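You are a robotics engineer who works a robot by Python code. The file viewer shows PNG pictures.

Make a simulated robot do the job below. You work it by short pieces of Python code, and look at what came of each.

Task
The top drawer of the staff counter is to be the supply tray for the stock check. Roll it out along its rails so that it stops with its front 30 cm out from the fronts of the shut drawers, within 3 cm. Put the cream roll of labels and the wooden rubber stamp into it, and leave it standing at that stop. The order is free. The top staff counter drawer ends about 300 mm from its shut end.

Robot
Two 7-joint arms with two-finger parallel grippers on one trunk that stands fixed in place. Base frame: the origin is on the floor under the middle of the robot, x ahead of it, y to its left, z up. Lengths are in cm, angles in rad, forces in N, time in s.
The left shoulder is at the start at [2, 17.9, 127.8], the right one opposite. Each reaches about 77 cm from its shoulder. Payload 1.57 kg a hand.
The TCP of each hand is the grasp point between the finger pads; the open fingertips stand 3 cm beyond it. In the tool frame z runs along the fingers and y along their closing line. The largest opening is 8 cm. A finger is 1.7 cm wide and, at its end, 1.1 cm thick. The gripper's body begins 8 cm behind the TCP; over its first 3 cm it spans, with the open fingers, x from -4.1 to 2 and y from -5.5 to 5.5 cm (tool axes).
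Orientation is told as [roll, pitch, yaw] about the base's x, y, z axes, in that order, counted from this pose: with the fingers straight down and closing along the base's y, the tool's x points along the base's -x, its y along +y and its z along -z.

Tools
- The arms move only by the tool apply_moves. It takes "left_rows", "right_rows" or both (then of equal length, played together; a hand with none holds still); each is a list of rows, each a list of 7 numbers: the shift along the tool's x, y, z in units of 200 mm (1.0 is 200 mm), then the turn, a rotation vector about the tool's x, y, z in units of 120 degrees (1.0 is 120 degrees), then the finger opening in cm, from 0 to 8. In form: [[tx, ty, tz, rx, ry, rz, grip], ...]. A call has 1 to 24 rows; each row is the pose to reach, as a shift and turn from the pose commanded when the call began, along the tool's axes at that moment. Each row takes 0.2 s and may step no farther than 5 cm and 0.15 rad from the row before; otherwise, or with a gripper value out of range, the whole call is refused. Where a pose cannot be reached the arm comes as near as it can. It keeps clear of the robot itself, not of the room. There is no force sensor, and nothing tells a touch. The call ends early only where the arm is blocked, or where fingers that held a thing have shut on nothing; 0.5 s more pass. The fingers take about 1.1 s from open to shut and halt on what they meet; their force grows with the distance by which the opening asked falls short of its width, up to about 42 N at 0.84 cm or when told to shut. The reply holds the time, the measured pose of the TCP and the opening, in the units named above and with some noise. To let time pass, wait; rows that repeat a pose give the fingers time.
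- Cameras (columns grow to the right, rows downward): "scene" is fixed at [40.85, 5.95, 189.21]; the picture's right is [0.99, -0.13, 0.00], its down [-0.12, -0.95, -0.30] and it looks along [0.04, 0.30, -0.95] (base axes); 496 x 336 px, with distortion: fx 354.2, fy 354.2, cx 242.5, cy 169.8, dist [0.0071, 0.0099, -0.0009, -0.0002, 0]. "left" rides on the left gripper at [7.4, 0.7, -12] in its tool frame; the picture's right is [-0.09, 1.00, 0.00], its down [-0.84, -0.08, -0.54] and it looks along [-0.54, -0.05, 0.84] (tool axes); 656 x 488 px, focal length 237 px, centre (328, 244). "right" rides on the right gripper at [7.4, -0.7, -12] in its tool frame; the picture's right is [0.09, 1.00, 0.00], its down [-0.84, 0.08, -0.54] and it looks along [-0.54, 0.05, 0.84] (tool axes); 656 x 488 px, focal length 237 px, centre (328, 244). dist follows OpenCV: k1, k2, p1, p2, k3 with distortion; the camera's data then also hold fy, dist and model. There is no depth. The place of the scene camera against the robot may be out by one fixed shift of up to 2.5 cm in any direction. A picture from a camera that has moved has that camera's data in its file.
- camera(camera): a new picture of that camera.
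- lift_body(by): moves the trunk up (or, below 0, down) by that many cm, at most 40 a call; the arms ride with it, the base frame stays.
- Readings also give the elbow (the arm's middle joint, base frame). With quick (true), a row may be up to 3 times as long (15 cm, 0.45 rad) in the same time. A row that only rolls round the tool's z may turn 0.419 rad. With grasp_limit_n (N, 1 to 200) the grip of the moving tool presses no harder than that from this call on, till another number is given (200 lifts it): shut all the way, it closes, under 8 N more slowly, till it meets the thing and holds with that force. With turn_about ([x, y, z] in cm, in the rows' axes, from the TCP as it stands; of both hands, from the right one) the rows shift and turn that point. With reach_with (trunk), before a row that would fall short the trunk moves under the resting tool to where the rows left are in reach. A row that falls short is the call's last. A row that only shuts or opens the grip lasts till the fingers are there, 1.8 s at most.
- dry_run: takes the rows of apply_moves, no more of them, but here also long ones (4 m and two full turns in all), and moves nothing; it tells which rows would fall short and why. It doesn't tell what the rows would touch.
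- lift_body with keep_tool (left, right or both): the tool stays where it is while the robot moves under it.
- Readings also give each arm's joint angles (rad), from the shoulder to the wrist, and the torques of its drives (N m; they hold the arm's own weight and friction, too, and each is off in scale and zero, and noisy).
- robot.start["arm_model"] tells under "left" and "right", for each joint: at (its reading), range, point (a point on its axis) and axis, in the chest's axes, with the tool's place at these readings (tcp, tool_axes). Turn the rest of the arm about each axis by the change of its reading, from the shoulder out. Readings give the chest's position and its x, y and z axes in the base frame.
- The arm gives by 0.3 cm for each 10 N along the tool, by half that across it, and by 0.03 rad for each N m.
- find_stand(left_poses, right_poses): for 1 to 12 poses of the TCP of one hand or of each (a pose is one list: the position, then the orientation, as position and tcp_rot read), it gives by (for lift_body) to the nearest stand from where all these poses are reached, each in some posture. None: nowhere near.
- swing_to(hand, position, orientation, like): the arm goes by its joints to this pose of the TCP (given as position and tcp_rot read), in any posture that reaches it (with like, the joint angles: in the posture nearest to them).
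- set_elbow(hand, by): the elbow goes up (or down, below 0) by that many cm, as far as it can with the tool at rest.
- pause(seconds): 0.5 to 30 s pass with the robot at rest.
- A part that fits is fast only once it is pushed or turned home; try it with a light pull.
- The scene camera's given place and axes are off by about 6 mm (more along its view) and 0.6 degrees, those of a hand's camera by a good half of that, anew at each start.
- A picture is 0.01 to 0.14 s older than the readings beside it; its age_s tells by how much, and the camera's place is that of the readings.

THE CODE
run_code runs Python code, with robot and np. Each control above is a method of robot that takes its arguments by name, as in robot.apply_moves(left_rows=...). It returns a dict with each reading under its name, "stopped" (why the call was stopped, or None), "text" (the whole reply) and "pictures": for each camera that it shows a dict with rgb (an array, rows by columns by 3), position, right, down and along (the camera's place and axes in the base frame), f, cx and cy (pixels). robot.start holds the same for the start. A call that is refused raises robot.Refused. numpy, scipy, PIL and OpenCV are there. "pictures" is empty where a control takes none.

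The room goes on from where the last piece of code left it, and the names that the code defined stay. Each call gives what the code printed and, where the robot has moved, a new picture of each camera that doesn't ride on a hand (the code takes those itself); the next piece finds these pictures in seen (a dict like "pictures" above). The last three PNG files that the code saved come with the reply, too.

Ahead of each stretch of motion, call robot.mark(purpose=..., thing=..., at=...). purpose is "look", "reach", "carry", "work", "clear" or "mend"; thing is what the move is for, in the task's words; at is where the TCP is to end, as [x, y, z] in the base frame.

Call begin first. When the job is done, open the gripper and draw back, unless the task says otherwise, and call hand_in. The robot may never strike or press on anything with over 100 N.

Request:
begin()

```text
The code runs in /workdir/runs/start0.
clock: 0.0
left_position: [34.32, 41.89, 120.38]
left_tcp_rot: [-0.001, -0.001, 0.0]
left_gripper_width: 7.98
left_joint angles: [1.941, -0.182, 1.538, 1.637, 1.199, 1.642, 1.667]
left_joint torques: [11.41, -1.14, -4.76, -1.42, -0.03, 0.03, 0.0]
left_elbow: [28.8, 15.47, 138.33]
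right_position: [39.34, 7.29, 114.48]
right_tcp_rot: [0.0, -0.001, 0.0]
right_gripper_width: 7.99
right_joint angles: [1.901, 0.103, -1.737, 1.45, -1.229, 1.487, -1.836]
right_joint torques: [9.55, 1.05, 5.03, -0.68, 0.01, 0.0, -0.04]
right_elbow: [29.84, -18.17, 136.82]
trunk travel left (down, up): [-33.1, 23.9]
chest position: [0.08, 0.03, 127.82]
chest axes: [[1.0, 0.0, 0.0], [0.0, 1.0, 0.0], [0.0, 0.0, 1.0]]
at 0 s; pictures: scene
```

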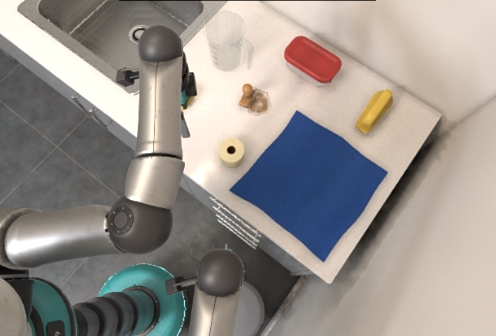

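```python
from PIL import Image
import cv2, json
print({k:v for k,v in robot.start.items() if k not in('pictures',)})
def save(p,name,s=2,crop=None):
    im=Image.fromarray(p['rgb'])
    if crop: im=im.crop(crop)
    im=im.resize((int(im.width*s),int(im.height*s)),Image.BICUBIC); im.save(name)
P0={}
for c in ['scene','left','right']:
    r=robot.camera(camera=c)
    P0[c]=r['pictures'][c]
    print({k:v for k,v in P0[c].items() if k!='rgb'})
save(P0['scene'],'s.png',3);save(P0['left'],'l.png',2);save(P0['right'],'r.png',2)
```

```text
{'stopped': None, 'text': 'clock: 0.0\nleft_position: [34.32, 41.89, 120.38]\nleft_tcp_rot: [-0.001, -0.001, 0.0]\nleft_gripper_width: 7.98\nleft_joint angles: [1.941, -0.182, 1.538, 1.637, 1.199, 1.642, 1.667]\nleft_joint torques: [11.41, -1.14, -4.76, -1.42, -0.03, 0.03, 0.0]\nleft_elbow: [28.8, 15.47, 138.33]\nright_position: [39.34, 7.29, 114.48]\nright_tcp_rot: [0.0, -0.001, 0.0]\nright_gripper_width: 7.99\nright_joint angles: [1.901, 0.103, -1.737, 1.45, -1.229, 1.487, -1.836]\nright_joint torques: [9.55, 1.05, 5.03, -0.68, 0.01, 0.0, -0.04]\nright_elbow: [29.84, -18.17, 136.82]\ntrunk travel left (down, up): [-33.1, 23.9]\nchest position: [0.08, 0.03, 127.82]\nchest axes: [[1.0, 0.0, 0.0], [0.0, 1.0, 0.0], [0.0, 0.0, 1.0]]', 'clock': 0.0, 'left_position': [34.32, 41.89, 120.38], 'left_tcp_rot': [-0.001, -0.001, 0.0], 'left_gripper_width': 7.98, 'left_joint angles': [1.941, -0.182, 1.538, 1.637, 1.199, 1.642, 1.667], 'left_joint torques': [11.41, -1.14, -4.76, -1.42, -0.03, 0.03, 0.0], 'left_elbow': [28.8, 15.47, 138.33], 'right_position': [39.34, 7.29, 114.48], 'right_tcp_rot': [0.0, -0.001, 0.0], 'right_gripper_width': 7.99, 'right_joint angles': [1.901, 0.103, -1.737, 1.45, -1.229, 1.487, -1.836], 'right_joint torques': [9.55, 1.05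, 5.03, -0.68, 0.01, 0.0, -0.04], 'right_elbow': [29.84, -18.17, 136.82], 'trunk travel left (down, up)': [-33.1, 23.9], 'chest position': [0.08, 0.03, 127.82], 'chest axes': [[1.0, 0.0, 0.0], [0.0, 1.0, 0.0], [0.0, 0.0, 1.0]], 'arm_model': {'left': {'at': [1.9415, -0.18221, 1.53833, 1.63642, 1.19956, 1.64305, 1.66696], 'range': [[-1.15192, 2.96706], [-0.40143, 2.56563], [-2.56563, 2.56563], [0.03491, 2.51327], [-2.86234, 2.86234], [-2.00713, 2.00713], [-3.00197, 3.00197]], 'point': [[2.0, 11.32, 0.0], [2.0, 17.92, 0.0], [10.01, 16.34, 3.11], [29.14, 15.43, 10.65], [32.59, 23.64, 12.29], [34.35, 41.78, 13.62], [34.35, 41.78, 8.12]], 'axis': [[0.0, -1.0, 0.0], [-0.3623, 0.0, 0.9321], [-0.9166, 0.1812, -0.3563], [-0.3676, -0.032, 0.9294], [-0.0966, -0.9927, -0.0724], [-0.9953, 0.0968, 0.0001], [0.0001, -0.0002, 1.0]], 'slides': [False, False, False, False, False, False, False], 'tcp': [34.35, 41.79, -7.38], 'tool_axes': [[-1.0, 0.0008, 0.0001], [0.0008, 1.0, 0.0002], [-0.0001, 0.0002, -1.0]]}, 'right': {'at': [1.90031, 0.10245, -1.73625, 1.45002, -1.22854, 1.48702, -1.83609], 'range': [[-1.15192, 2.96706], [-0.40143, 2.56563], [-2.56563, 2.56563], [0.03491, 2.51327], [-2.86234, 2.86234], [-2.00713, 2.00713], [-3.00197, 3.00197]], 'point': [[2.0, -11.32, 0.0], [2.0, -17.92, 0.0], [10.22, -18.82, 2.81], [29.83, -18.12, 9.02], [34.67, -10.47, 9.25], [39.44, 7.1, 7.72], [39.44, 7.1, 2.22]], 'axis': [[0.0, -1.0, 0.0], [0.3235, 0.0, -0.9462], [0.9413, -0.1023, 0.3218], [-0.3032, 0.1638, 0.9388], [0.2612, 0.9617, -0.0835], [-0.965, 0.2621, 0.0001], [-0.0001, 0.0001, -1.0]], 'slides': [False, False, False, False, False, False, False], 'tcp': [39.44, 7.11, -13.28], 'tool_axes': [[-1.0, -0.0002, 0.0001], [-0.0002, 1.0, 0.0001], [-0.0001, 0.0001, -1.0]]}}}
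{'position': array([ 40.85,   5.95, 189.21]), 'right': array([ 0.9917, -0.1284,  0.    ]), 'down': array([-0.1224, -0.9451, -0.3029]), 'along': array([ 0.0389,  0.3004, -0.953 ]), 'f': 354.2, 'cx': 242.5, 'cy': 169.8, 'fy': 354.2, 'dist': array([ 0.0071,  0.0099, -0.0009, -0.0002,  0.    ]), 'model': 'radial', 'age_s': 0.023}
{'position': array([ 26.86,  42.33, 132.4 ]), 'right': array([0.0922, 0.9958, 0.0011]), 'down': array([ 0.8366, -0.0781,  0.5422]), 'along': array([ 0.54  , -0.049 , -0.8402]), 'f': 237.3, 'cx': 328.0, 'cy': 244.0, 'age_s': 0.03}
{'position': array([ 32.04,   6.43, 126.58]), 'right': array([-9.250e-02,  9.957e-01, -5.000e-04]), 'down': array([0.8372, 0.078 , 0.5413]), 'along': array([ 0.539 ,  0.0496, -0.8408]), 'f': 237.3, 'cx': 328.0, 'cy': 244.0, 'age_s': 0.019}
at 0 s; pictures: s.png, l.png, r.png
```

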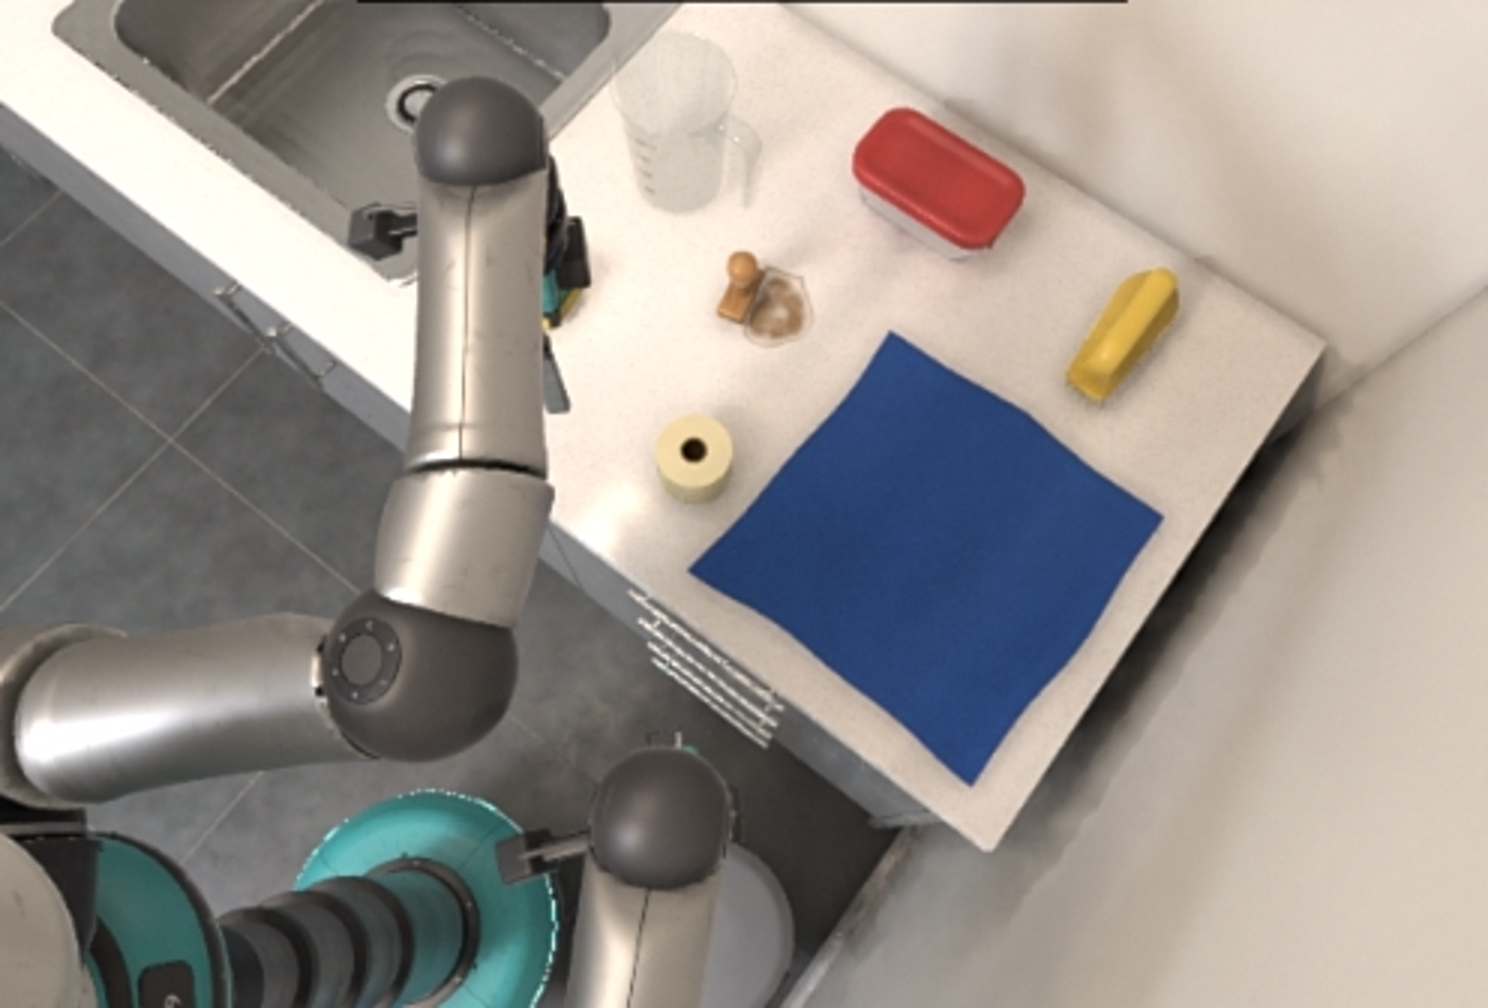

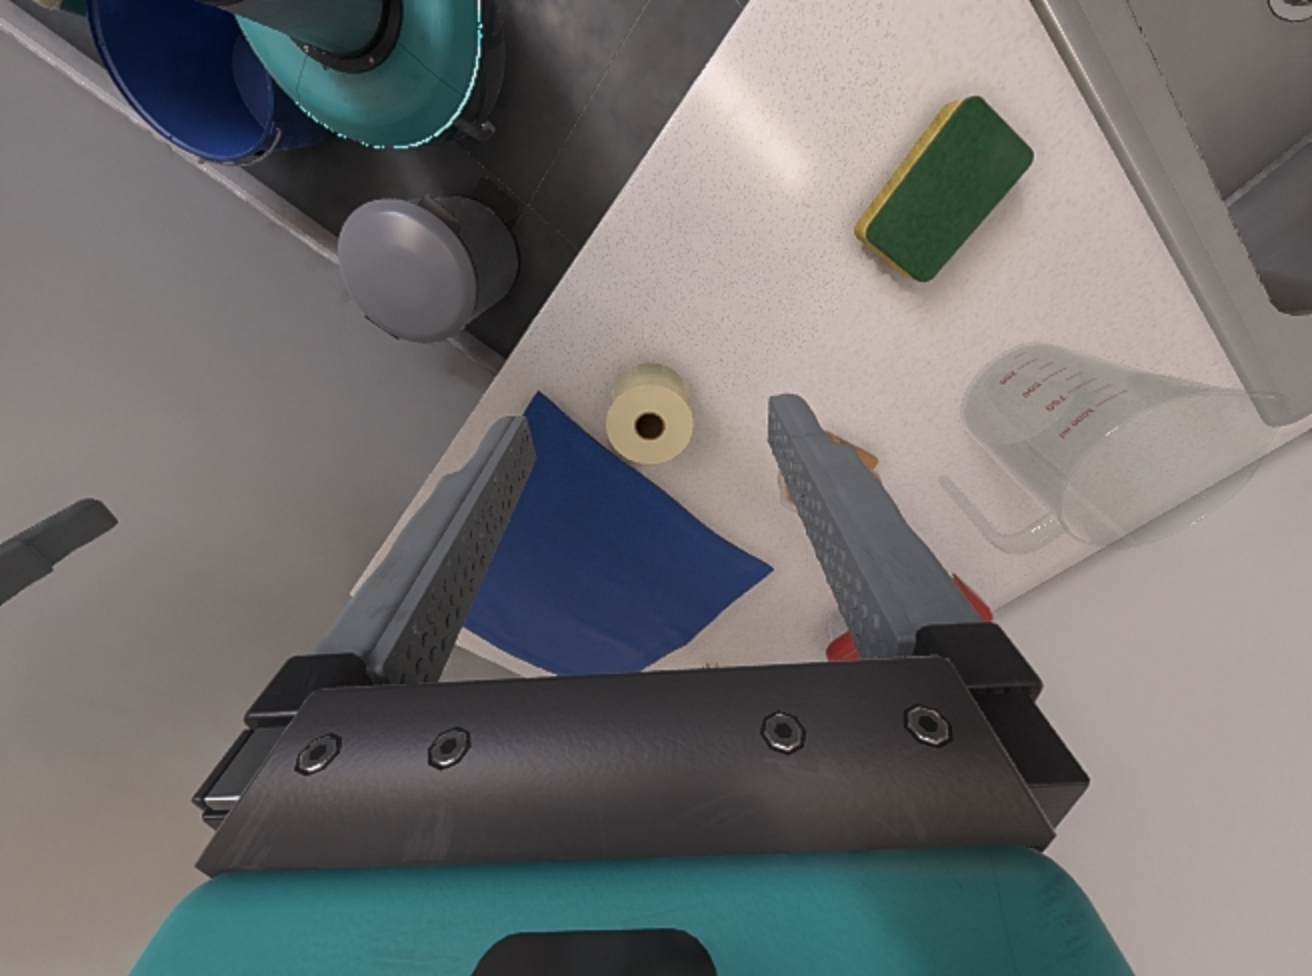

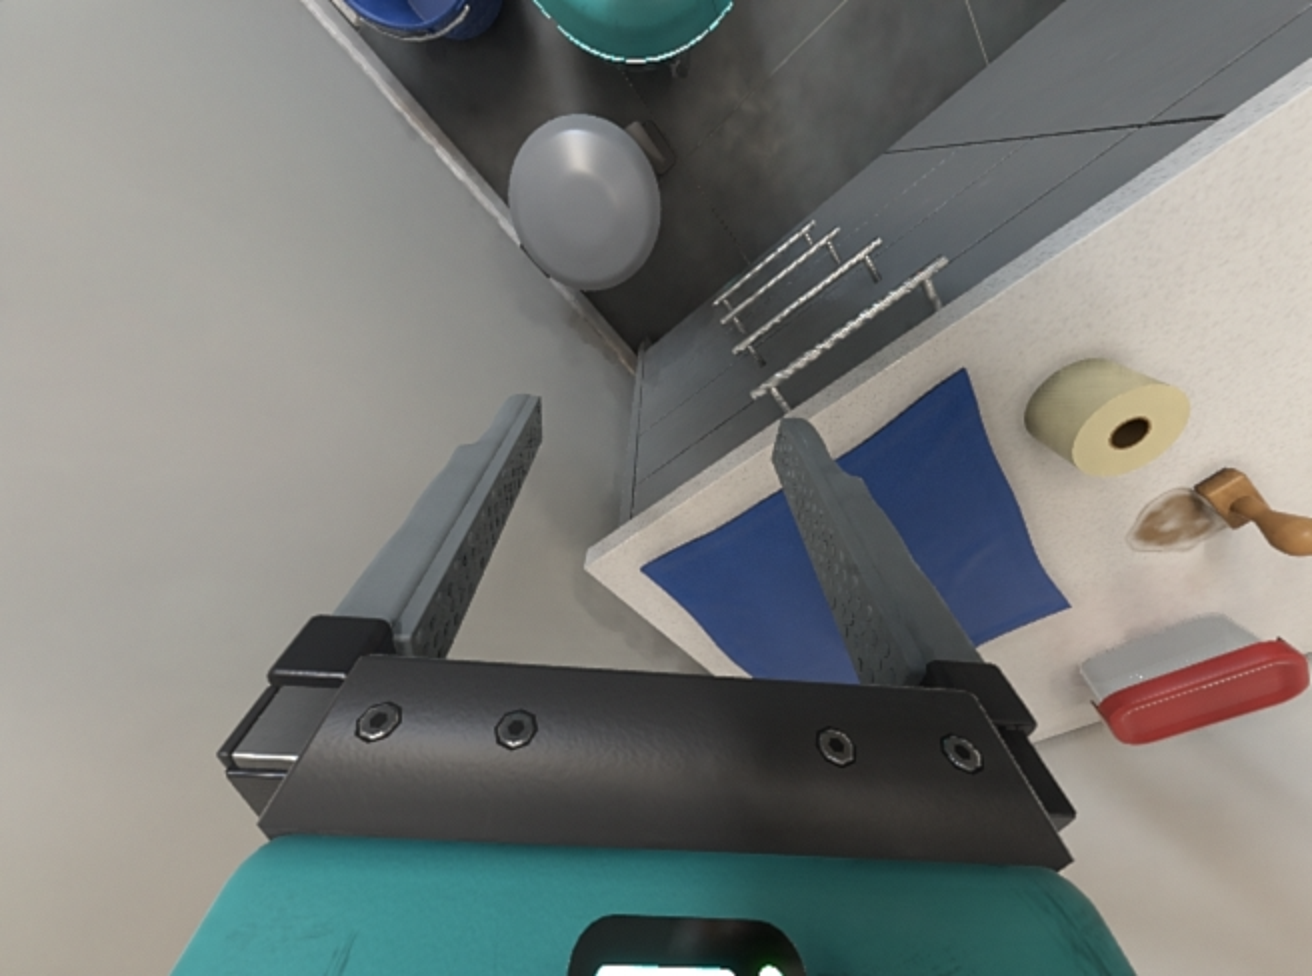

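```python
from PIL import ImageDraw
def ray(p,u,v):
    x=(u-p['cx'])/p['f']; y=(v-p['cy'])/p.get('fy',p['f'])
    if 'dist' in p:
        K=np.array([[p['f'],0,p['cx']],[0,p['fy'],p['cy']],[0,0,1]])
        x,y=cv2.undistortPoints(np.array([[[u,v]]],float),K,np.array(p['dist'],float))[0,0]
    d=p['along']+x*p['right']+y*p['down']
    return np.array(p['position'],float),d/np.linalg.norm(d)
def atz(p,u,v,z):
    o,d=ray(p,u,v); return o+d*(z-o[2])/d[2]
def tri(*obs):
    A=np.zeros((3,3));b=np.zeros(3);R=[]
    for p,u,v in obs:
        o,d=ray(p,u,v);M=np.eye(3)-np.outer(d,d);A+=M;b+=M@o;R.append((o,M))
    X=np.linalg.solve(A,b)
    return X.round(2),[round(float(np.linalg.norm(M@(X-o))),2) for o,M in R]
def proj(p,X):
    d=np.array(X,float)-p['position'];z=d@p['along'];x=d@p['right']/z;y=d@p['down']/z
    if 'dist' in p:
        k1,k2,p1,p2,k3=p['dist'];r2=x*x+y*y;s=1+k1*r2+k2*r2*r2
        x,y=x*s+2*p1*x*y+p2*(r2+2*x*x),y*s+p1*(r2+2*y*y)+2*p2*x*y
    return np.array([p['cx']+p['f']*x,p['cy']+p.get('fy',p['f'])*y])
def zoom(p,box,name,s=6,step=10,pts=()):
    im=Image.fromarray(p['rgb']).crop(box);im=im.resize((im.width*s,im.height*s),Image.BICUBIC)
    d=ImageDraw.Draw(im)
    for u in range((box[0]//step+1)*step,box[2],step):
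        x=(u-box[0]+.5)*s;d.line([(x,0),(x,8)],fill=(255,0,0));d.text((x+2,8),str(u),fill=(255,0,0))
    for v in range((box[1]//step+1)*step,box[3],step):
        y=(v-box[1]+.5)*s;d.line([(0,y),(8,y)],fill=(255,0,0));d.text((10,y-4),str(v),fill=(255,0,0))
    for X in pts:
        u,v=proj(p,X);x=(u-box[0]+.5)*s;y=(v-box[1]+.5)*s
        d.ellipse([x-2,y-2,x+2,y+2],fill=(0,255,0))
    im.save(name)
zoom(P0['right'],(340,90,540,230),'a.png',7)
zoom(P0['right'],(496,160,656,300),'b.png',7)
zoom(P0['scene'],(180,70,340,290),'c.png',6)
```

```text
at 0 s; pictures: a.png, b.png, c.png
```

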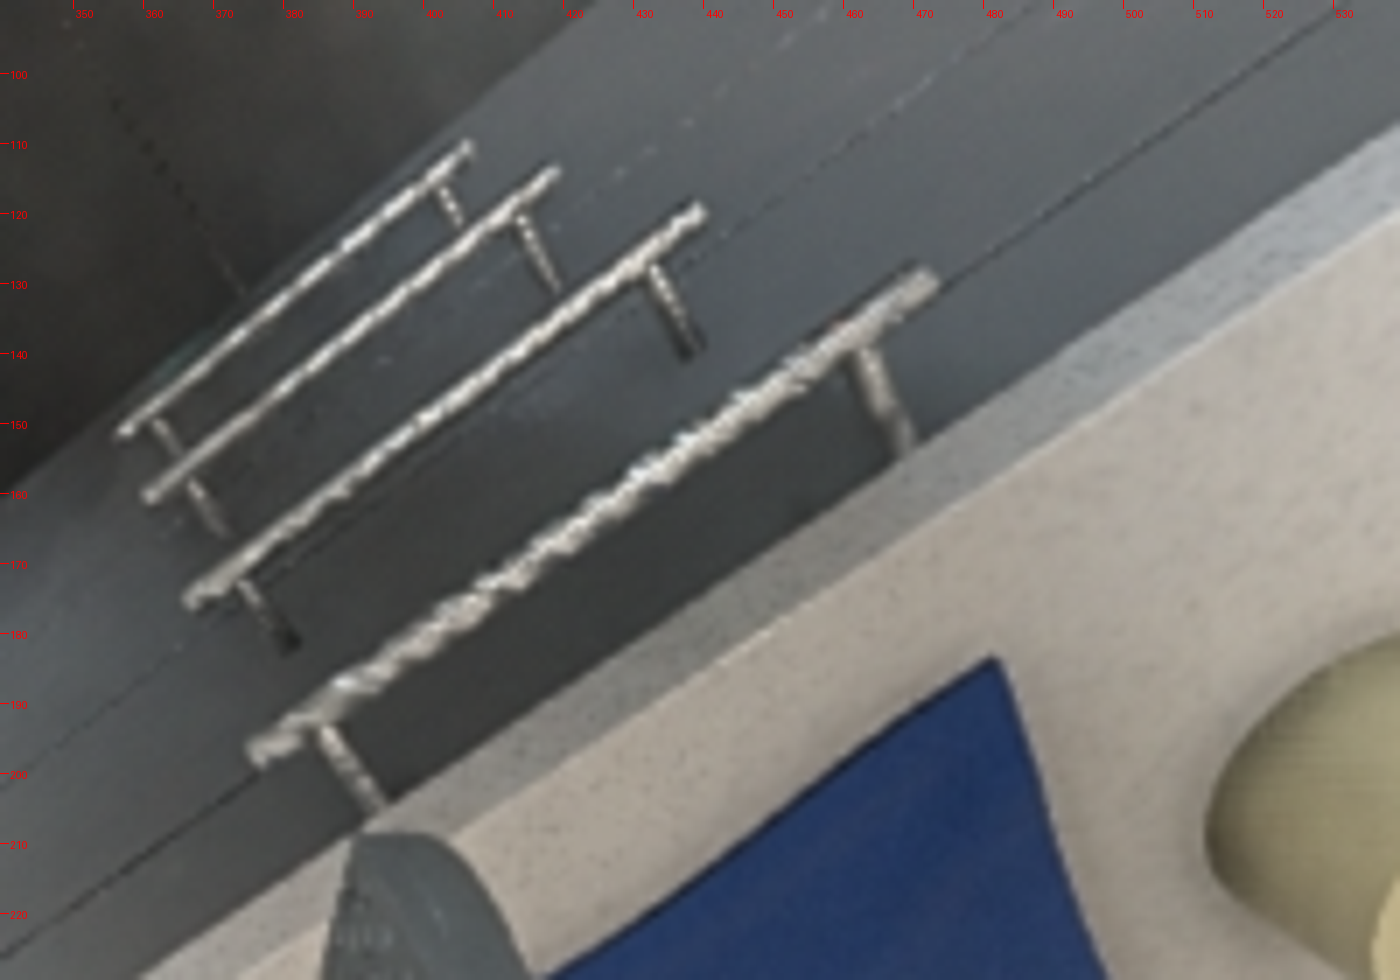

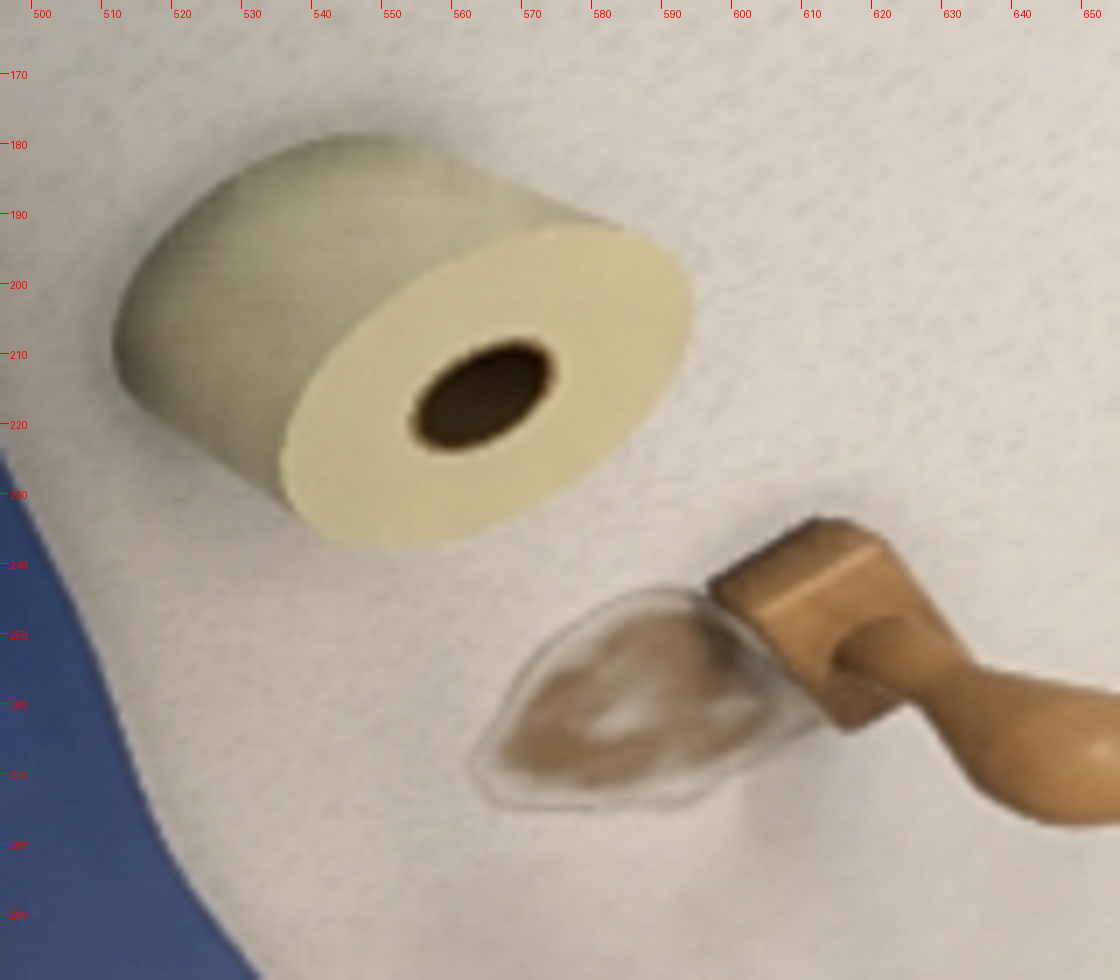

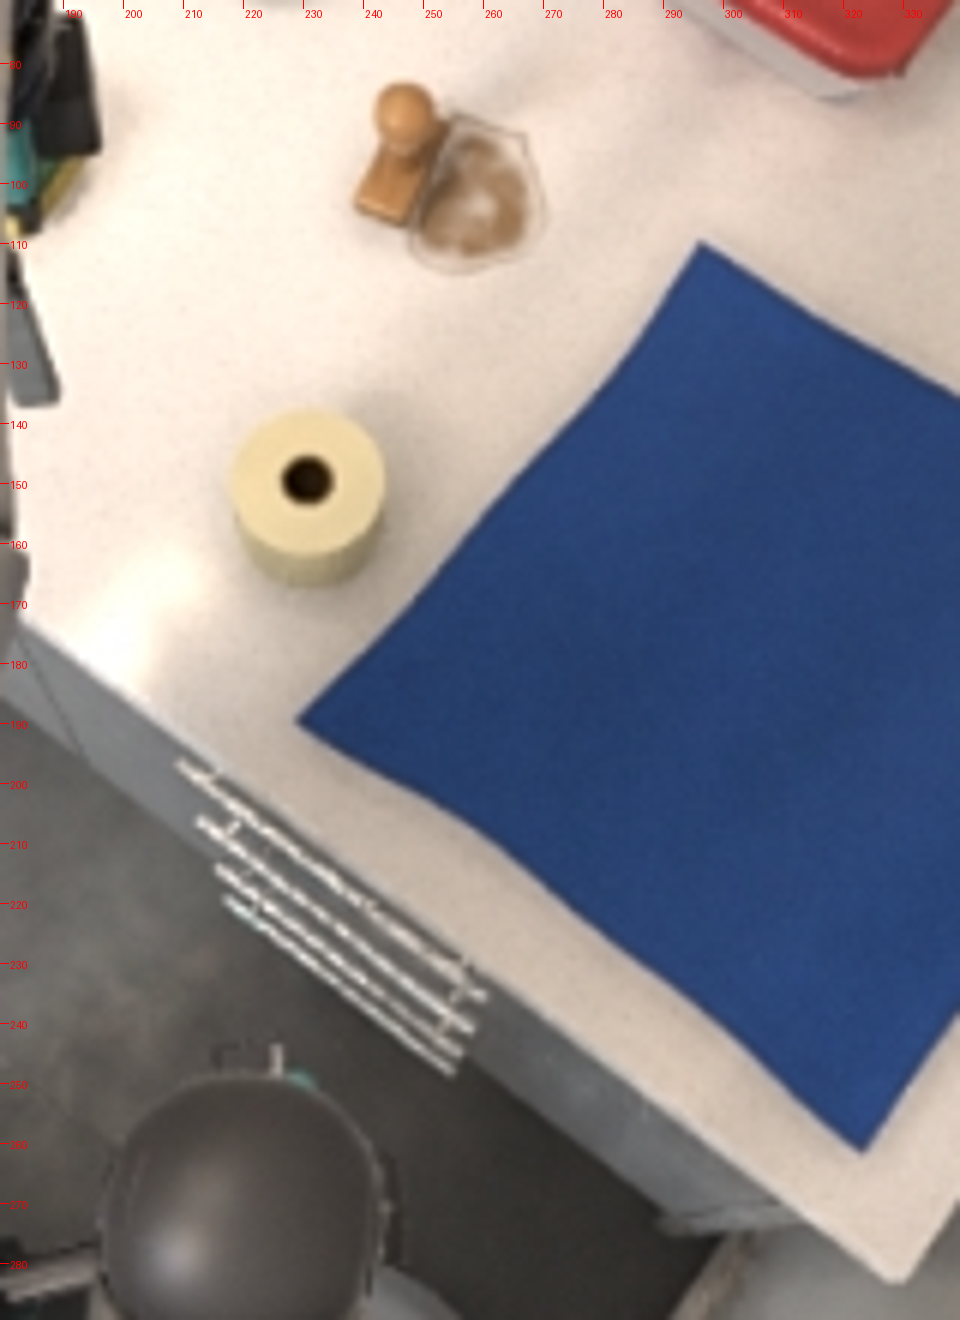

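```python
S,L,R=P0['scene'],P0['left'],P0['right']
pts={'roll':((230.6,149.6),(324.7,212.6),(564.5,215.9)),
'clothA':((228.8,189.5),(268.7,195.2),(481.9,183)),
'clothB':((296.2,109.8),(386.5,284.3),(535,303)),
'clothC':((323.2,262),None,(319.6,284)),
'corner':((329,283.5),(174.5,296),(292,283)),
'h1L':((209,196.8),None,(473,129.3)),
'h1R':((260.5,235.8),None,(375.3,197.3)),
'h2L':((212,206),None,(440,119)),
'h2R':((258.5,241),None,(366,175.5)),
'h3L':((215.3,214),None,(419.5,113.7)),
'h3R':((256.5,245.3),None,(360,160.7)),
'h4L':((216.8,219.3),None,(407,110)),
'h4R':((255.3,248.3),None,(356,151.5)),
}
for k,(s,l,r) in pts.items():
    print(k,'SR',tri((S,*s),(R,*r)), ('LR',tri((L,*l),(R,*r)),'SL',tri((S,*s),(L,*l))) if l else '')
zoom(L,(160,160,460,320),'a.png',5)
```

```text
roll SR (array([42.82, 40.99, 96.72]), [0.82, 0.82]) ('LR', (array([43.47, 40.29, 96.92]), [0.04, 0.04]), 'SL', (array([42.13, 40.36, 99.66]), [0.12, 0.12]))
clothA SR (array([40.84, 30.94, 91.68]), [0.74, 0.74]) ('LR', (array([41.45, 30.34, 91.9 ]), [0.08, 0.08]), 'SL', (array([40.46, 30.88, 94.19]), [0.28, 0.28]))
clothB SR (array([64.05, 52.85, 92.1 ]), [0.82, 0.82]) ('LR', (array([64.63, 52.17, 92.18]), [0.1, 0.1]), 'SL', (array([62.76, 51.9 , 94.55]), [0.31, 0.31]))
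clothC SR (array([62.54,  7.97, 93.13]), [0.32, 0.32]) 
corner SR (array([62.99,  2.64, 92.92]), [0.18, 0.18]) ('LR', (array([64.21,  2.31, 91.66]), [0.07, 0.07]), 'SL', (array([63.32,  2.94, 92.46]), [0.25, 0.25]))
h1L SR (array([34.5 , 32.12, 81.58]), [0.8, 0.8]) 
h1R SR (array([48.08, 17.69, 83.25]), [0.66, 0.66]) 
h2L SR (array([34.22, 32.3 , 66.69]), [0.81, 0.81]) 
h2R SR (array([48.05, 17.73, 69.36]), [0.62, 0.62]) 
h3L SR (array([34.25, 31.9 , 53.53]), [0.7, 0.7]) 
h3R SR (array([47.85, 17.72, 55.75]), [0.56, 0.56]) 
h4L SR (array([34.05, 31.78, 41.91]), [0.76, 0.76]) 
h4R SR (array([47.81, 17.74, 43.55]), [0.55, 0.55])
at 0 s; pictures: a.png
```

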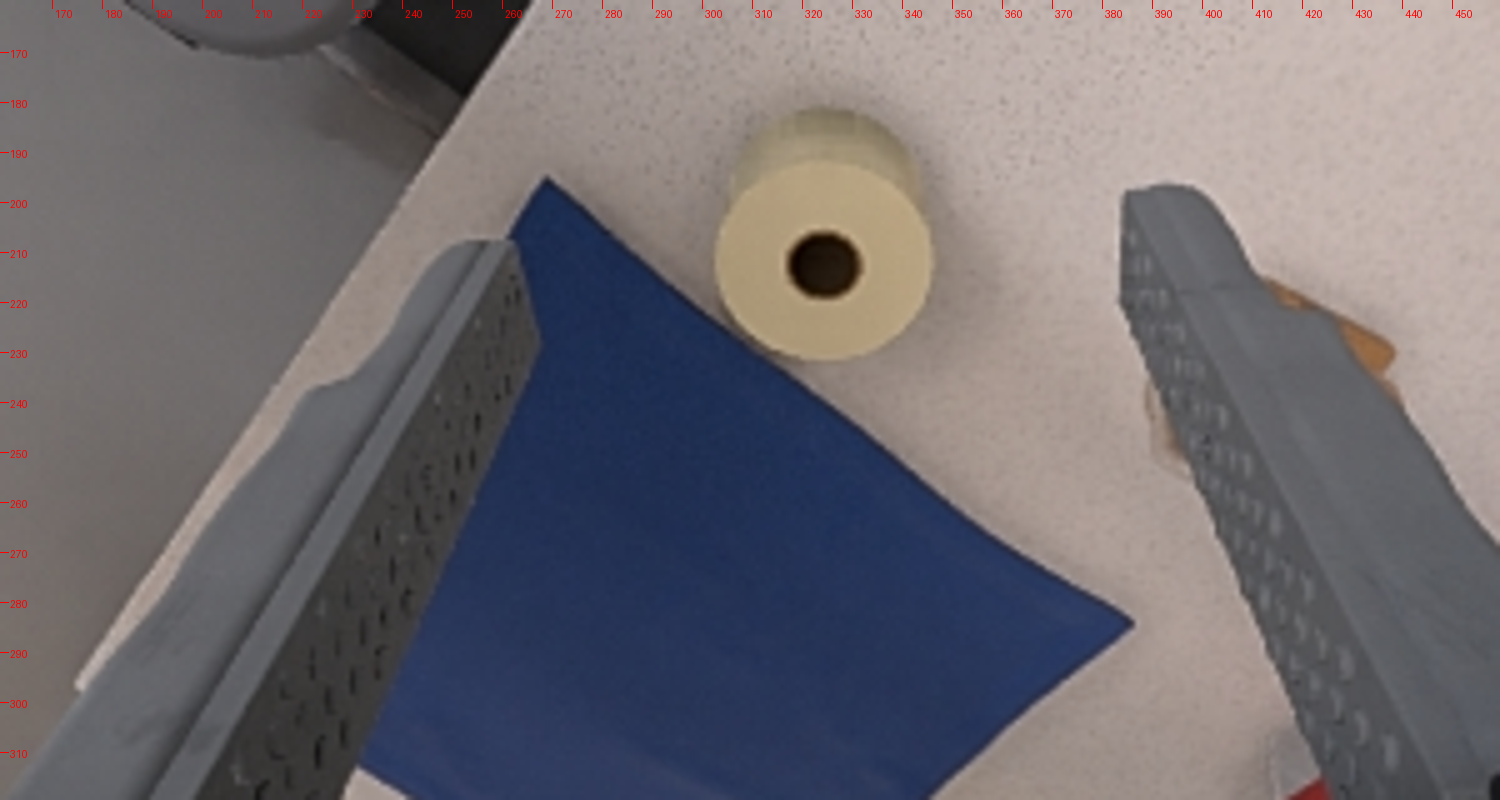

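```python
from scipy.optimize import least_squares
from scipy.spatial.transform import Rotation as Rot
def adj(p,t,w):
    q=dict(p);M=Rot.from_rotvec(w).as_matrix()
    q['position']=p['position']+t
    for k in('right','down','along'):q[k]=M@p[k]
    return q
names=list(pts)
X0=np.array([tri((S,*pts[k][0]),(R,*pts[k][2]))[0] for k in names])
def res(x):
    cams=[adj(c,x[6*i:6*i+3],x[6*i+3:6*i+6]) for i,c in enumerate((S,L,R))]
    X=x[18:].reshape(-1,3);r=[]
    for k,Xi in zip(names,X):
        for c,o in zip(cams,pts[k]):
            if o: r+=list((proj(c,Xi)-o)/0.6)
    r+=list(x[:3]/1.5)+list(x[3:6]/0.008)
    for i in(1,2): r+=list(x[6*i:6*i+3]/0.25)+list(x[6*i+3:6*i+6]/0.005)
    D=dict(zip(names,X))
    for i in '1234': r.append((D['h'+i+'L'][2]-D['h'+i+'R'][2])/0.05)
    for k in('clothB','clothC'): r.append((D[k][2]-D['clothA'][2])/0.15)
    r.append((D['corner'][2]+0.2-D['clothA'][2])/0.2)
    for i in '234':
        for s in 'LR': r+=list((D['h'+i+s][:2]-D['h1'+s][:2])/0.05)
    return np.array(r)
sol=least_squares(res,np.r_[np.zeros(18),X0.ravel()])
print(sol.cost,sol.x[:18].reshape(3,6).round(3))
D=dict(zip(names,sol.x[18:].reshape(-1,3)))
for k in D:print(k,D[k].round(2))
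Sx=sol.x[:6].copy()
S1,L1,R1=[adj(c,sol.x[6*i:6*i+3],sol.x[6*i+3:6*i+6]) for i,c in enumerate((S,L,R))]
zt=D['corner'][2]
# counter edge
for c,us in((R1,[(540,121),(480,161.5),(405,208.5),(655,43)]),(L1,[(374.5,0),(266,160),(174.5,296)]),(S1,[(183,172.5),(310,270),(0,33)])):
    print([atz(c,*u,zt).round(1) for u in us])
h=D['h1R']-D['h1L'];print(np.degrees(np.arctan2(h[1],h[0])),np.linalg.norm(h))
```

```text
7.829808186985338 [[ 0.887 -0.342 -0.867 -0.004 -0.006 -0.004]
 [ 0.01   0.028  0.04  -0.001 -0.     0.002]
 [-0.035 -0.018 -0.016 -0.003 -0.007 -0.   ]]
roll [43.64 40.28 96.75]
clothA [41.64 30.28 91.81]
clothB [64.98 52.32 91.9 ]
clothC [64.11  7.55 91.81]
corner [64.59  2.09 91.57]
h1L [35.39 31.74 81.1 ]
h1R [49.46 17.55 81.1 ]
h2L [35.38 31.74 66.47]
h2R [49.47 17.55 66.47]
h3L [35.39 31.73 51.83]
h3R [49.46 17.55 51.83]
h4L [35.38 31.74 39.19]
h4R [49.46 17.55 39.19]
[array([32.9, 34.3, 91.6]), array([38.7, 28.7, 91.6]), array([46.8, 20. , 91.6]), array([24.3, 42.6, 91.6])]
[array([18. , 48.9, 91.6]), array([35.6, 31.2, 91.6]), array([64.6,  2.1, 91.6])]
[array([29.4, 37.1, 91.6]), array([60.3,  6. , 91.6]), array([-24.7,  91.4,  91.6])]
-45.24239468761093 19.981044207319776
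at 0 s; pictures: none, as the robot has not moved
```

```python
N=np.array([1,1,0])/2**.5; T=np.array([1,-1,0])/2**.5; Z=np.array([0,0,1.])
def nt(X): return np.array([X@N,X@T,X[2]]).round(2)
def W(n,t,z): return n*N+t*T+z*Z
def atn(p,u,v,n):
    o,d=ray(p,u,v); return o+d*(n-o@N)/(d@N)
print('post ends',nt(atz(R1,438.3,139.8,66.47)),nt(atz(R1,381.3,182,66.47)))
print('post at bar',nt(atz(R1,461,137.5,81.1)),nt(atz(R1,384,191.5,81.1)), nt(D['h1L']),nt(D['h1R']))
nf=51.1
for u in [(611,58),(570,62),(443,76),(316,256),(318,240),(320,180),(529,92),(340,226),(480,94),(340,202)]:
    print(u,nt(atn(R1,*u,nf)))
print('edge lower',nt(atn(R1,540,107,47.3)),nt(atn(R1,470,153,47.3)),nt(atn(R1,540,121,47.3)))
# stamp
print('knob',tri((S1,247,88.3),(R1,648,267.5)))
print('base top corners',tri((S1,238.8,102.7),(R1,621.5,237)),tri((S1,246.3,105.8),(R1,603.5,247.5)))
for u in [(596.7,243),(612,233.3)]: print('bottom',atz(R1,*u,91.6).round(2))
for u in [(621.5,237),(603.5,247.5),(616.5,264)]: print('top',atz(R1,*u,93.8).round(2))
print('L',atz(L1,438.5,229.5,93.8).round(2))
# roll dia
for u in [(302.7,212),(346.3,211),(324.5,231.5),(324.5,191.7)]: print(atz(L1,*u,96.75).round(2))
# jug
print('jug base',atz(S1,227,57,91.6).round(1),'rim',atz(S1,225,29,106).round(1),'handle tip',tri((S1,249.5,68),(L1,472,240)))
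print('sponge',atz(L1,473,94,94.5).round(1))
print('bin lid',tri((L1,203,134),(R1,292,100)))
print('wall foot',nt(atz(R1,316,176,0)),nt(atz(R1,170,10,0)))
zoom(S,(225,70,285,125),'a.png',16,5)
zoom(S,(0,190,300,336),'b.png',5,20)
```

```text
post ends [51.2   4.76 66.47] [51.24 20.55 66.47]
post at bar [47.55  4.76 81.1 ] [47.36 20.59 81.1 ] [47.47  2.59 81.1 ] [47.38 22.57 81.1 ]
(611, 58) [ 51.1  -16.83  81.42]
(570, 62) [ 51.1  -16.96  74.02]
(443, 76) [ 51.1  -17.11  18.12]
(316, 256) [51.1  41.99 80.29]
(318, 240) [51.1  41.72 73.33]
(320, 180) [51.1  43.28 20.71]
(529, 92) [ 51.1  -10.02  74.32]
(340, 226) [51.1  34.35 74.18]
(480, 94) [51.1  -9.17 58.88]
(340, 202) [51.1  33.67 60.08]
edge lower [47.3  -2.92 88.76] [47.3   6.71 88.34] [47.3  -0.73 91.95]
knob (array([50.68, 58.35, 97.25]), [0.01, 0.01])
base top corners (array([47.94, 56.36, 92.93]), [0.05, 0.05]) (array([50.12, 55.01, 92.91]), [0.04, 0.04])
bottom [50.08 55.02 91.6 ]
bottom [48.  56.2 91.6]
top [47.49 55.09 93.8 ]
top [49.67 53.7  93.8 ]
top [52.68 58.41 93.8 ]
L [50.36 60.91 93.8 ]
[43.19 36.68 96.75]
[43.66 43.85 96.75]
[47.2  39.9  96.75]
[40.05 40.6  96.75]
jug base [46.4 73.5 91.6] rim [ 46.3  72.5 106. ] handle tip (array([52.64, 66.88, 94.66]), [0.19, 0.19])
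sponge [29.  61.8 94.5]
bin lid (array([36.15, -5.47, 35.56]), [0.02, 0.02])
wall foot [52.76 48.44  0.  ] [-32.15  49.31   0.  ]
at 0 s; pictures: a.png, b.png
```

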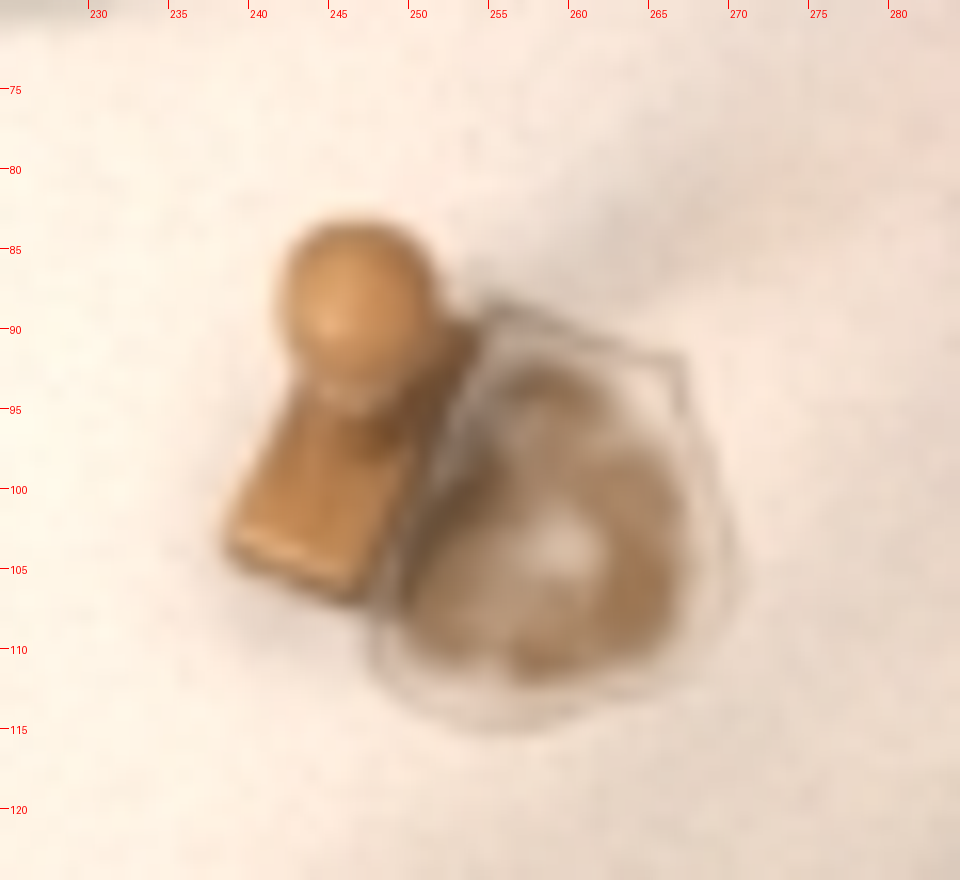

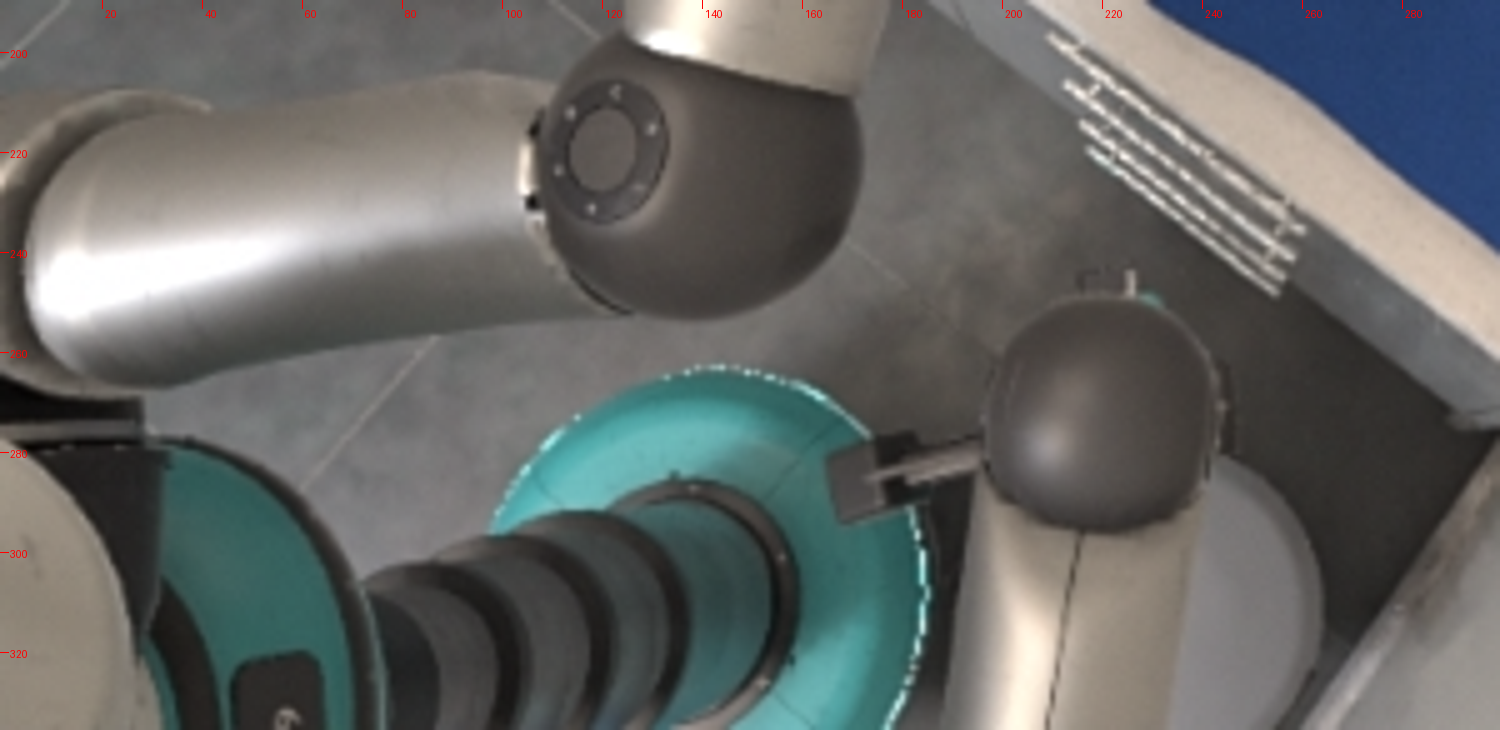

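```python
from scipy.spatial.transform import Slerp, RotationSpline
from scipy.interpolate import CubicSpline, PchipInterpolator
R0=np.diag([-1.,1,-1])
def rpy2R(r): return Rot.from_euler('xyz',r).as_matrix()@R0
def R2rpy(M): return Rot.from_matrix(M@R0.T).as_euler('xyz')
cmd={h:(np.array(robot.start[h+'_position']),rpy2R([0,0,0]),8.0) for h in('left','right')}
def row(h,p,M,g,base=None):
    p0,M0,_=base or cmd[h]
    return [float(v) for v in np.r_[M0.T@(p-p0)/20,Rot.from_matrix(M0.T@M).as_rotvec()/np.radians(120),g]]
def Rh(th,sx=-1):
    th=np.radians(th);z=np.sin(th)*N-np.cos(th)*Z;x=sx*T
    return np.c_[x,np.cross(z,x),z]
def dry(h,poses):
    try:
        r=robot.dry_run(**{h+'_rows':[row(h,*q) for q in poses]}); return r
    except robot.Refused as e: return {'text':'refused '+str(e)}
def hp(n,t,th,back=1.5,g=3,z=81.1):
    M=Rh(th);return (W(n,t,z)-back*M[:,2],M,g)
for t in(12.6,15.5):
  for th0,th1 in((40,40),(45,45),(42,15)):
    ps=[hp(47.4,t,th0,10),hp(47.4,t,th0)]+[hp(47.4-30*s,t,th0+(th1-th0)*s) for s in np.linspace(0,1,7)[1:]]
    r=dry('right',ps);print(t,th0,th1,r['text'])
print(r.keys())
```

```text
12.6 40 40 right hand would fall short: row 4, 5, 6, 7, 8 (row 4: joint 5 at its end (1 is at the shoulder); short by 1.5 cm and 0.0 rad; another posture of the arm reaches the last pose; with reach_with the robot looks for a place from which the rows are in reach)
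12.6 45 45 right hand would fall short: row 3, 4, 5, 6, 7, 8 (row 3: joint 5 at its end (1 is at the shoulder); short by 3.2 cm and 0.0 rad; another posture of the arm reaches the last pose; with reach_with the robot looks for a place from which the rows are in reach)
12.6 42 15 every row is in reach
15.5 40 40 right hand would fall short: row 4, 5, 6, 7, 8 (row 4: joint 5 at its end (1 is at the shoulder); short by 1.4 cm and 0.0 rad; another posture of the arm reaches the last pose; with reach_with the robot looks for a place from which the rows are in reach)
15.5 45 45 right hand would fall short: row 3, 4, 5, 6, 7, 8 (row 3: joint 5 at its end (1 is at the shoulder); short by 3.1 cm and 0.0 rad; another posture of the arm reaches the last pose; with reach_with the robot looks for a place from which the rows are in reach)
15.5 42 15 every row is in reach
dict_keys(['stopped', 'text', 'every row is in reach', 'pictures'])
at 0 s; pictures: scene
```

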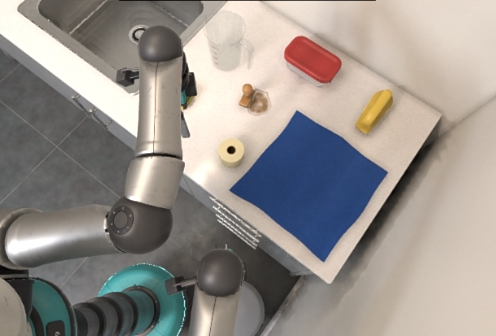

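```python
AM=robot.start['arm_model']
def fk(h,q,cz=127.82):
    m=AM[h];Rm=np.eye(3);t=np.zeros(3);P=[]
    for i in range(7):
        a=np.array(m['axis'][i]);p=np.array(m['point'][i]);P.append(Rm@p+t)
        Ri=Rot.from_rotvec(a/np.linalg.norm(a)*(q[i]-m['at'][i])).as_matrix()
        t=t+Rm@(p-Ri@p);Rm=Rm@Ri
    c=np.array([0,0,cz])
    return Rm@np.array(m['tcp'])+t+c,Rm@np.array(m['tool_axes']).T,np.array(P)+c
def ik(h,p,M,q0,cz=127.82,w=0.05):
    lo,hi=np.array(AM[h]['range']).T
    def f(q):
        pp,MM,_=fk(h,q,cz);return np.r_[pp-p,20*Rot.from_matrix(M.T@MM).as_rotvec(),w*(q-q0)]
    s=least_squares(f,np.clip(q0,lo+1e-3,hi-1e-3),bounds=(lo,hi))
    return s.x,np.linalg.norm(s.fun[:6])
def sim(h,poses,q=None,cz=127.82,n=6,start=None):
    q=np.array(AM[h]['at']) if q is None else np.array(q)
    p0,M0,_=fk(h,q,cz)
    for p,M,g in poses:
        sl=Slerp([0,1],Rot.from_matrix([M0,M]))
        for s in np.linspace(0,1,n+1)[1:]:
            q,e=ik(h,p0+(p-p0)*s,sl(s).as_matrix(),q,cz)
        P=fk(h,q,cz)[2]
        print(nt(p),'q',q.round(2),'err %.2f'%e,'elb',P[3].round(0),'wr',P[5].round(0))
        p0,M0=p,M
    return q
for th0,th1 in((40,10),(35,35),(35,0)):
    ps=[hp(47.4,12.6,th0,10),hp(47.4,12.6,th0)]+[hp(47.4-30*s,12.6,th0+(th1-th0)*s) for s in np.linspace(0,1,5)[1:]]
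    for h in('right','left'):
        print(h,th0,th1,dry(h,ps)['text']);sim(h,ps,n=4)
```

```text
right 40 10 every row is in reach
[40.97 12.6  88.76] q [ 1.1  -0.01 -1.87  1.49 -2.71  0.89 -0.38] err 0.00 elb [ 28. -15. 114.] wr [ 28.  11. 105.]
[46.44 12.6  82.25] q [ 0.97 -0.26 -1.92  0.87 -2.61  0.57 -0.55] err 0.00 elb [ 24.  -8. 112.] wr [32. 14. 98.]
[39.09 12.6  82.37] q [ 1.03 -0.07 -1.94  1.31 -2.6   0.82 -0.47] err 0.00 elb [ 26. -13. 112.] wr [ 29.  11. 100.]
[31.77 12.6  82.46] q [ 1.06  0.07 -1.97  1.6  -2.56  0.99 -0.41] err 0.00 elb [ 27. -17. 113.] wr [ 25.   7. 101.]
[24.45 12.6  82.53] q [ 1.07  0.18 -2.02  1.82 -2.52  1.11 -0.37] err 0.00 elb [ 27. -21. 113.] wr [ 22.   4. 103.]
[17.14 12.6  82.58] q [ 1.07  0.27 -2.08  2.01 -2.48  1.22 -0.32] err 0.00 elb [ 27. -23. 113.] wr [ 18.   1. 103.]
left 40 10 left hand would fall short: row 1, 2, 3, 4, 5, 6 (row 1: the arm would meet the robot's body; short by 20.8 cm and 0.559 rad; another posture of the arm reaches the last pose; with reach_with the robot looks for a place from which the rows are in reach)
[40.97 12.6  88.76] q [ 1.65 -0.4   2.57  1.98  2.76  0.78 -0.06] err 9.77 elb [ 30.   8. 128.] wr [ 29.  24. 106.]
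[46.44 12.6  82.25] q [ 1.49 -0.4   2.57  1.56  2.86  0.29 -0.02] err 5.27 elb [ 29.   8. 123.] wr [ 36.  20. 100.]
[39.09 12.6  82.37] q [ 1.48 -0.4   2.57  1.74  2.66  0.6   0.14] err 8.54 elb [ 29.   8. 123.] wr [ 31.  22. 100.]
[31.77 12.6  82.46] q [ 1.48 -0.4   2.57  1.86  2.43  0.83  0.29] err 11.50 elb [ 29.   8. 123.] wr [ 28.  23. 101.]
[24.45 12.6  82.53] q [ 1.44 -0.4   2.57  1.94  2.31  1.04  0.35] err 14.15 elb [ 29.   8. 122.] wr [ 25.  24. 100.]
[17.14 12.6  82.58] q [ 1.35 -0.4   2.57  1.97  2.23  1.21  0.37] err 16.72 elb [ 28.   8. 120.] wr [22. 24. 99.]
right 35 35 right hand would fall short: row 5, 6 (row 5: joint 5 at its end (1 is at the shoulder); short by 7.0 cm and 0.0 rad; another posture of the arm reaches the last pose; with reach_with the robot looks for a place from which the rows are in reach)
[41.66 12.6  89.29] q [ 1.2  -0.08 -1.92  1.42 -2.5   0.88 -0.42] err 0.00 elb [ 29. -13. 117.] wr [ 30.  12. 106.]
[46.54 12.6  82.33] q [ 1.02 -0.32 -1.97  0.8  -2.35  0.59 -0.7 ] err 0.00 elb [ 24.  -6. 113.] wr [ 33.  15. 100.]
[39.04 12.6  82.33] q [ 1.03 -0.05 -1.97  1.33 -2.68  0.8  -0.39] err 0.00 elb [ 26. -14. 112.] wr [ 28.  10. 100.]
[31.54 12.6  82.33] q [ 1.12  0.07 -2.15  1.67 -2.86  0.91 -0.07] err 0.00 elb [ 28. -18. 114.] wr [ 23.   5. 100.]
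[24.04 12.6  82.33] q [ 1.4  -0.14 -2.54  1.91 -2.86  0.99  0.49] err 1.79 elb [ 30. -12. 121.] wr [ 18.   2. 101.]
[16.54 12.6  82.33] q [ 1.35 -0.09 -2.57  2.11 -2.86  1.19  0.49] err 3.64 elb [ 30. -14. 119.] wr [ 13.  -1. 102.]
left 35 35 left hand would fall short: row 1, 2, 3, 4, 5, 6 (row 1: the arm would meet the robot's body; short by 19.3 cm and 0.489 rad; another posture of the arm reaches the last pose; with reach_with the robot looks for a place from which the rows are in reach)
[41.66 12.6  89.29] q [ 1.71 -0.4   2.57  1.94  2.56  0.67  0.12] err 8.53 elb [ 29.   8. 129.] wr [ 31.  24. 107.]
[46.54 12.6  82.33] q [ 1.48 -0.4   2.57  1.57  2.86  0.31 -0.02] err 4.01 elb [ 29.   8. 123.] wr [ 35.  20. 100.]
[39.04 12.6  82.33] q [ 1.46 -0.4   2.57  1.75  2.76  0.64  0.04] err 9.03 elb [ 29.   8. 122.] wr [ 30.  22. 100.]
[31.54 12.6  82.33] q [ 1.4  -0.4   2.57  1.93  2.76  1.   -0.01] err 13.46 elb [ 29.   8. 121.] wr [24. 24. 99.]
[24.04 12.6  82.33] q [ 1.29 -0.4   2.57  2.05  2.78  1.32 -0.08] err 17.52 elb [ 28.   8. 118.] wr [18. 24. 99.]
[16.54 12.6  82.33] q [ 1.13 -0.4   2.57  2.11  2.81  1.59 -0.16] err 21.39 elb [ 26.   8. 114.] wr [12. 25. 98.]
right 35 0 every row is in reach
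[41.66 12.6  89.29] q [ 1.2  -0.08 -1.92  1.42 -2.5   0.88 -0.42] err 0.00 elb [ 29. -13. 117.] wr [ 30.  12. 106.]
[46.54 12.6  82.33] q [ 1.02 -0.32 -1.97  0.8  -2.35  0.59 -0.7 ] err 0.00 elb [ 24.  -6. 113.] wr [ 33.  15. 100.]
[39.24 12.6  82.45] q [ 1.1  -0.14 -1.99  1.23 -2.36  0.82 -0.56] err 0.00 elb [ 27. -11. 114.] wr [ 30.  12. 101.]
[31.95 12.6  82.53] q [ 1.15 -0.02 -2.02  1.51 -2.3   0.98 -0.49] err 0.00 elb [ 28. -15. 115.] wr [ 27.   9. 103.]
[24.67 12.6  82.58] q [ 1.17  0.08 -2.06  1.72 -2.23  1.1  -0.44] err 0.00 elb [ 28. -18. 115.] wr [ 24.   6. 103.]
[17.4 12.6 82.6] q [ 1.17  0.15 -2.11  1.88 -2.17  1.18 -0.39] err 0.00 elb [ 28. -20. 115.] wr [ 21.   3. 104.]
left 35 0 left hand would fall short: row 1, 2, 3, 4, 5, 6 (row 1: the arm would meet the robot's body; short by 19.3 cm and 0.489 rad; another posture of the arm reaches the last pose; with reach_with the robot looks for a place from which the rows are in reach)
[41.66 12.6  89.29] q [ 1.71 -0.4   2.57  1.94  2.56  0.67  0.12] err 8.53 elb [ 29.   8. 129.] wr [ 31.  24. 107.]
[46.54 12.6  82.33] q [ 1.48 -0.4   2.57  1.57  2.86  0.31 -0.02] err 4.01 elb [ 29.   8. 123.] wr [ 35.  20. 100.]
[39.24 12.6  82.45] q [ 1.52 -0.4   2.57  1.71  2.39  0.54  0.39] err 7.23 elb [ 29.   8. 124.] wr [ 33.  22. 101.]
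[31.95 12.6  82.53] q [ 1.52 -0.4   2.57  1.8   2.17  0.76  0.55] err 9.86 elb [ 29.   8. 124.] wr [ 31.  23. 101.]
[24.67 12.6  82.58] q [ 1.47 -0.4   2.57  1.85  2.06  0.96  0.61] err 12.23 elb [ 29.   8. 123.] wr [ 28.  23. 100.]
[17.4 12.6 82.6] q [ 1.38 -0.4   2.57  1.84  1.98  1.14  0.66] err 14.54 elb [ 28.   8. 120.] wr [26. 23. 98.]
at 0 s; pictures: scene
```

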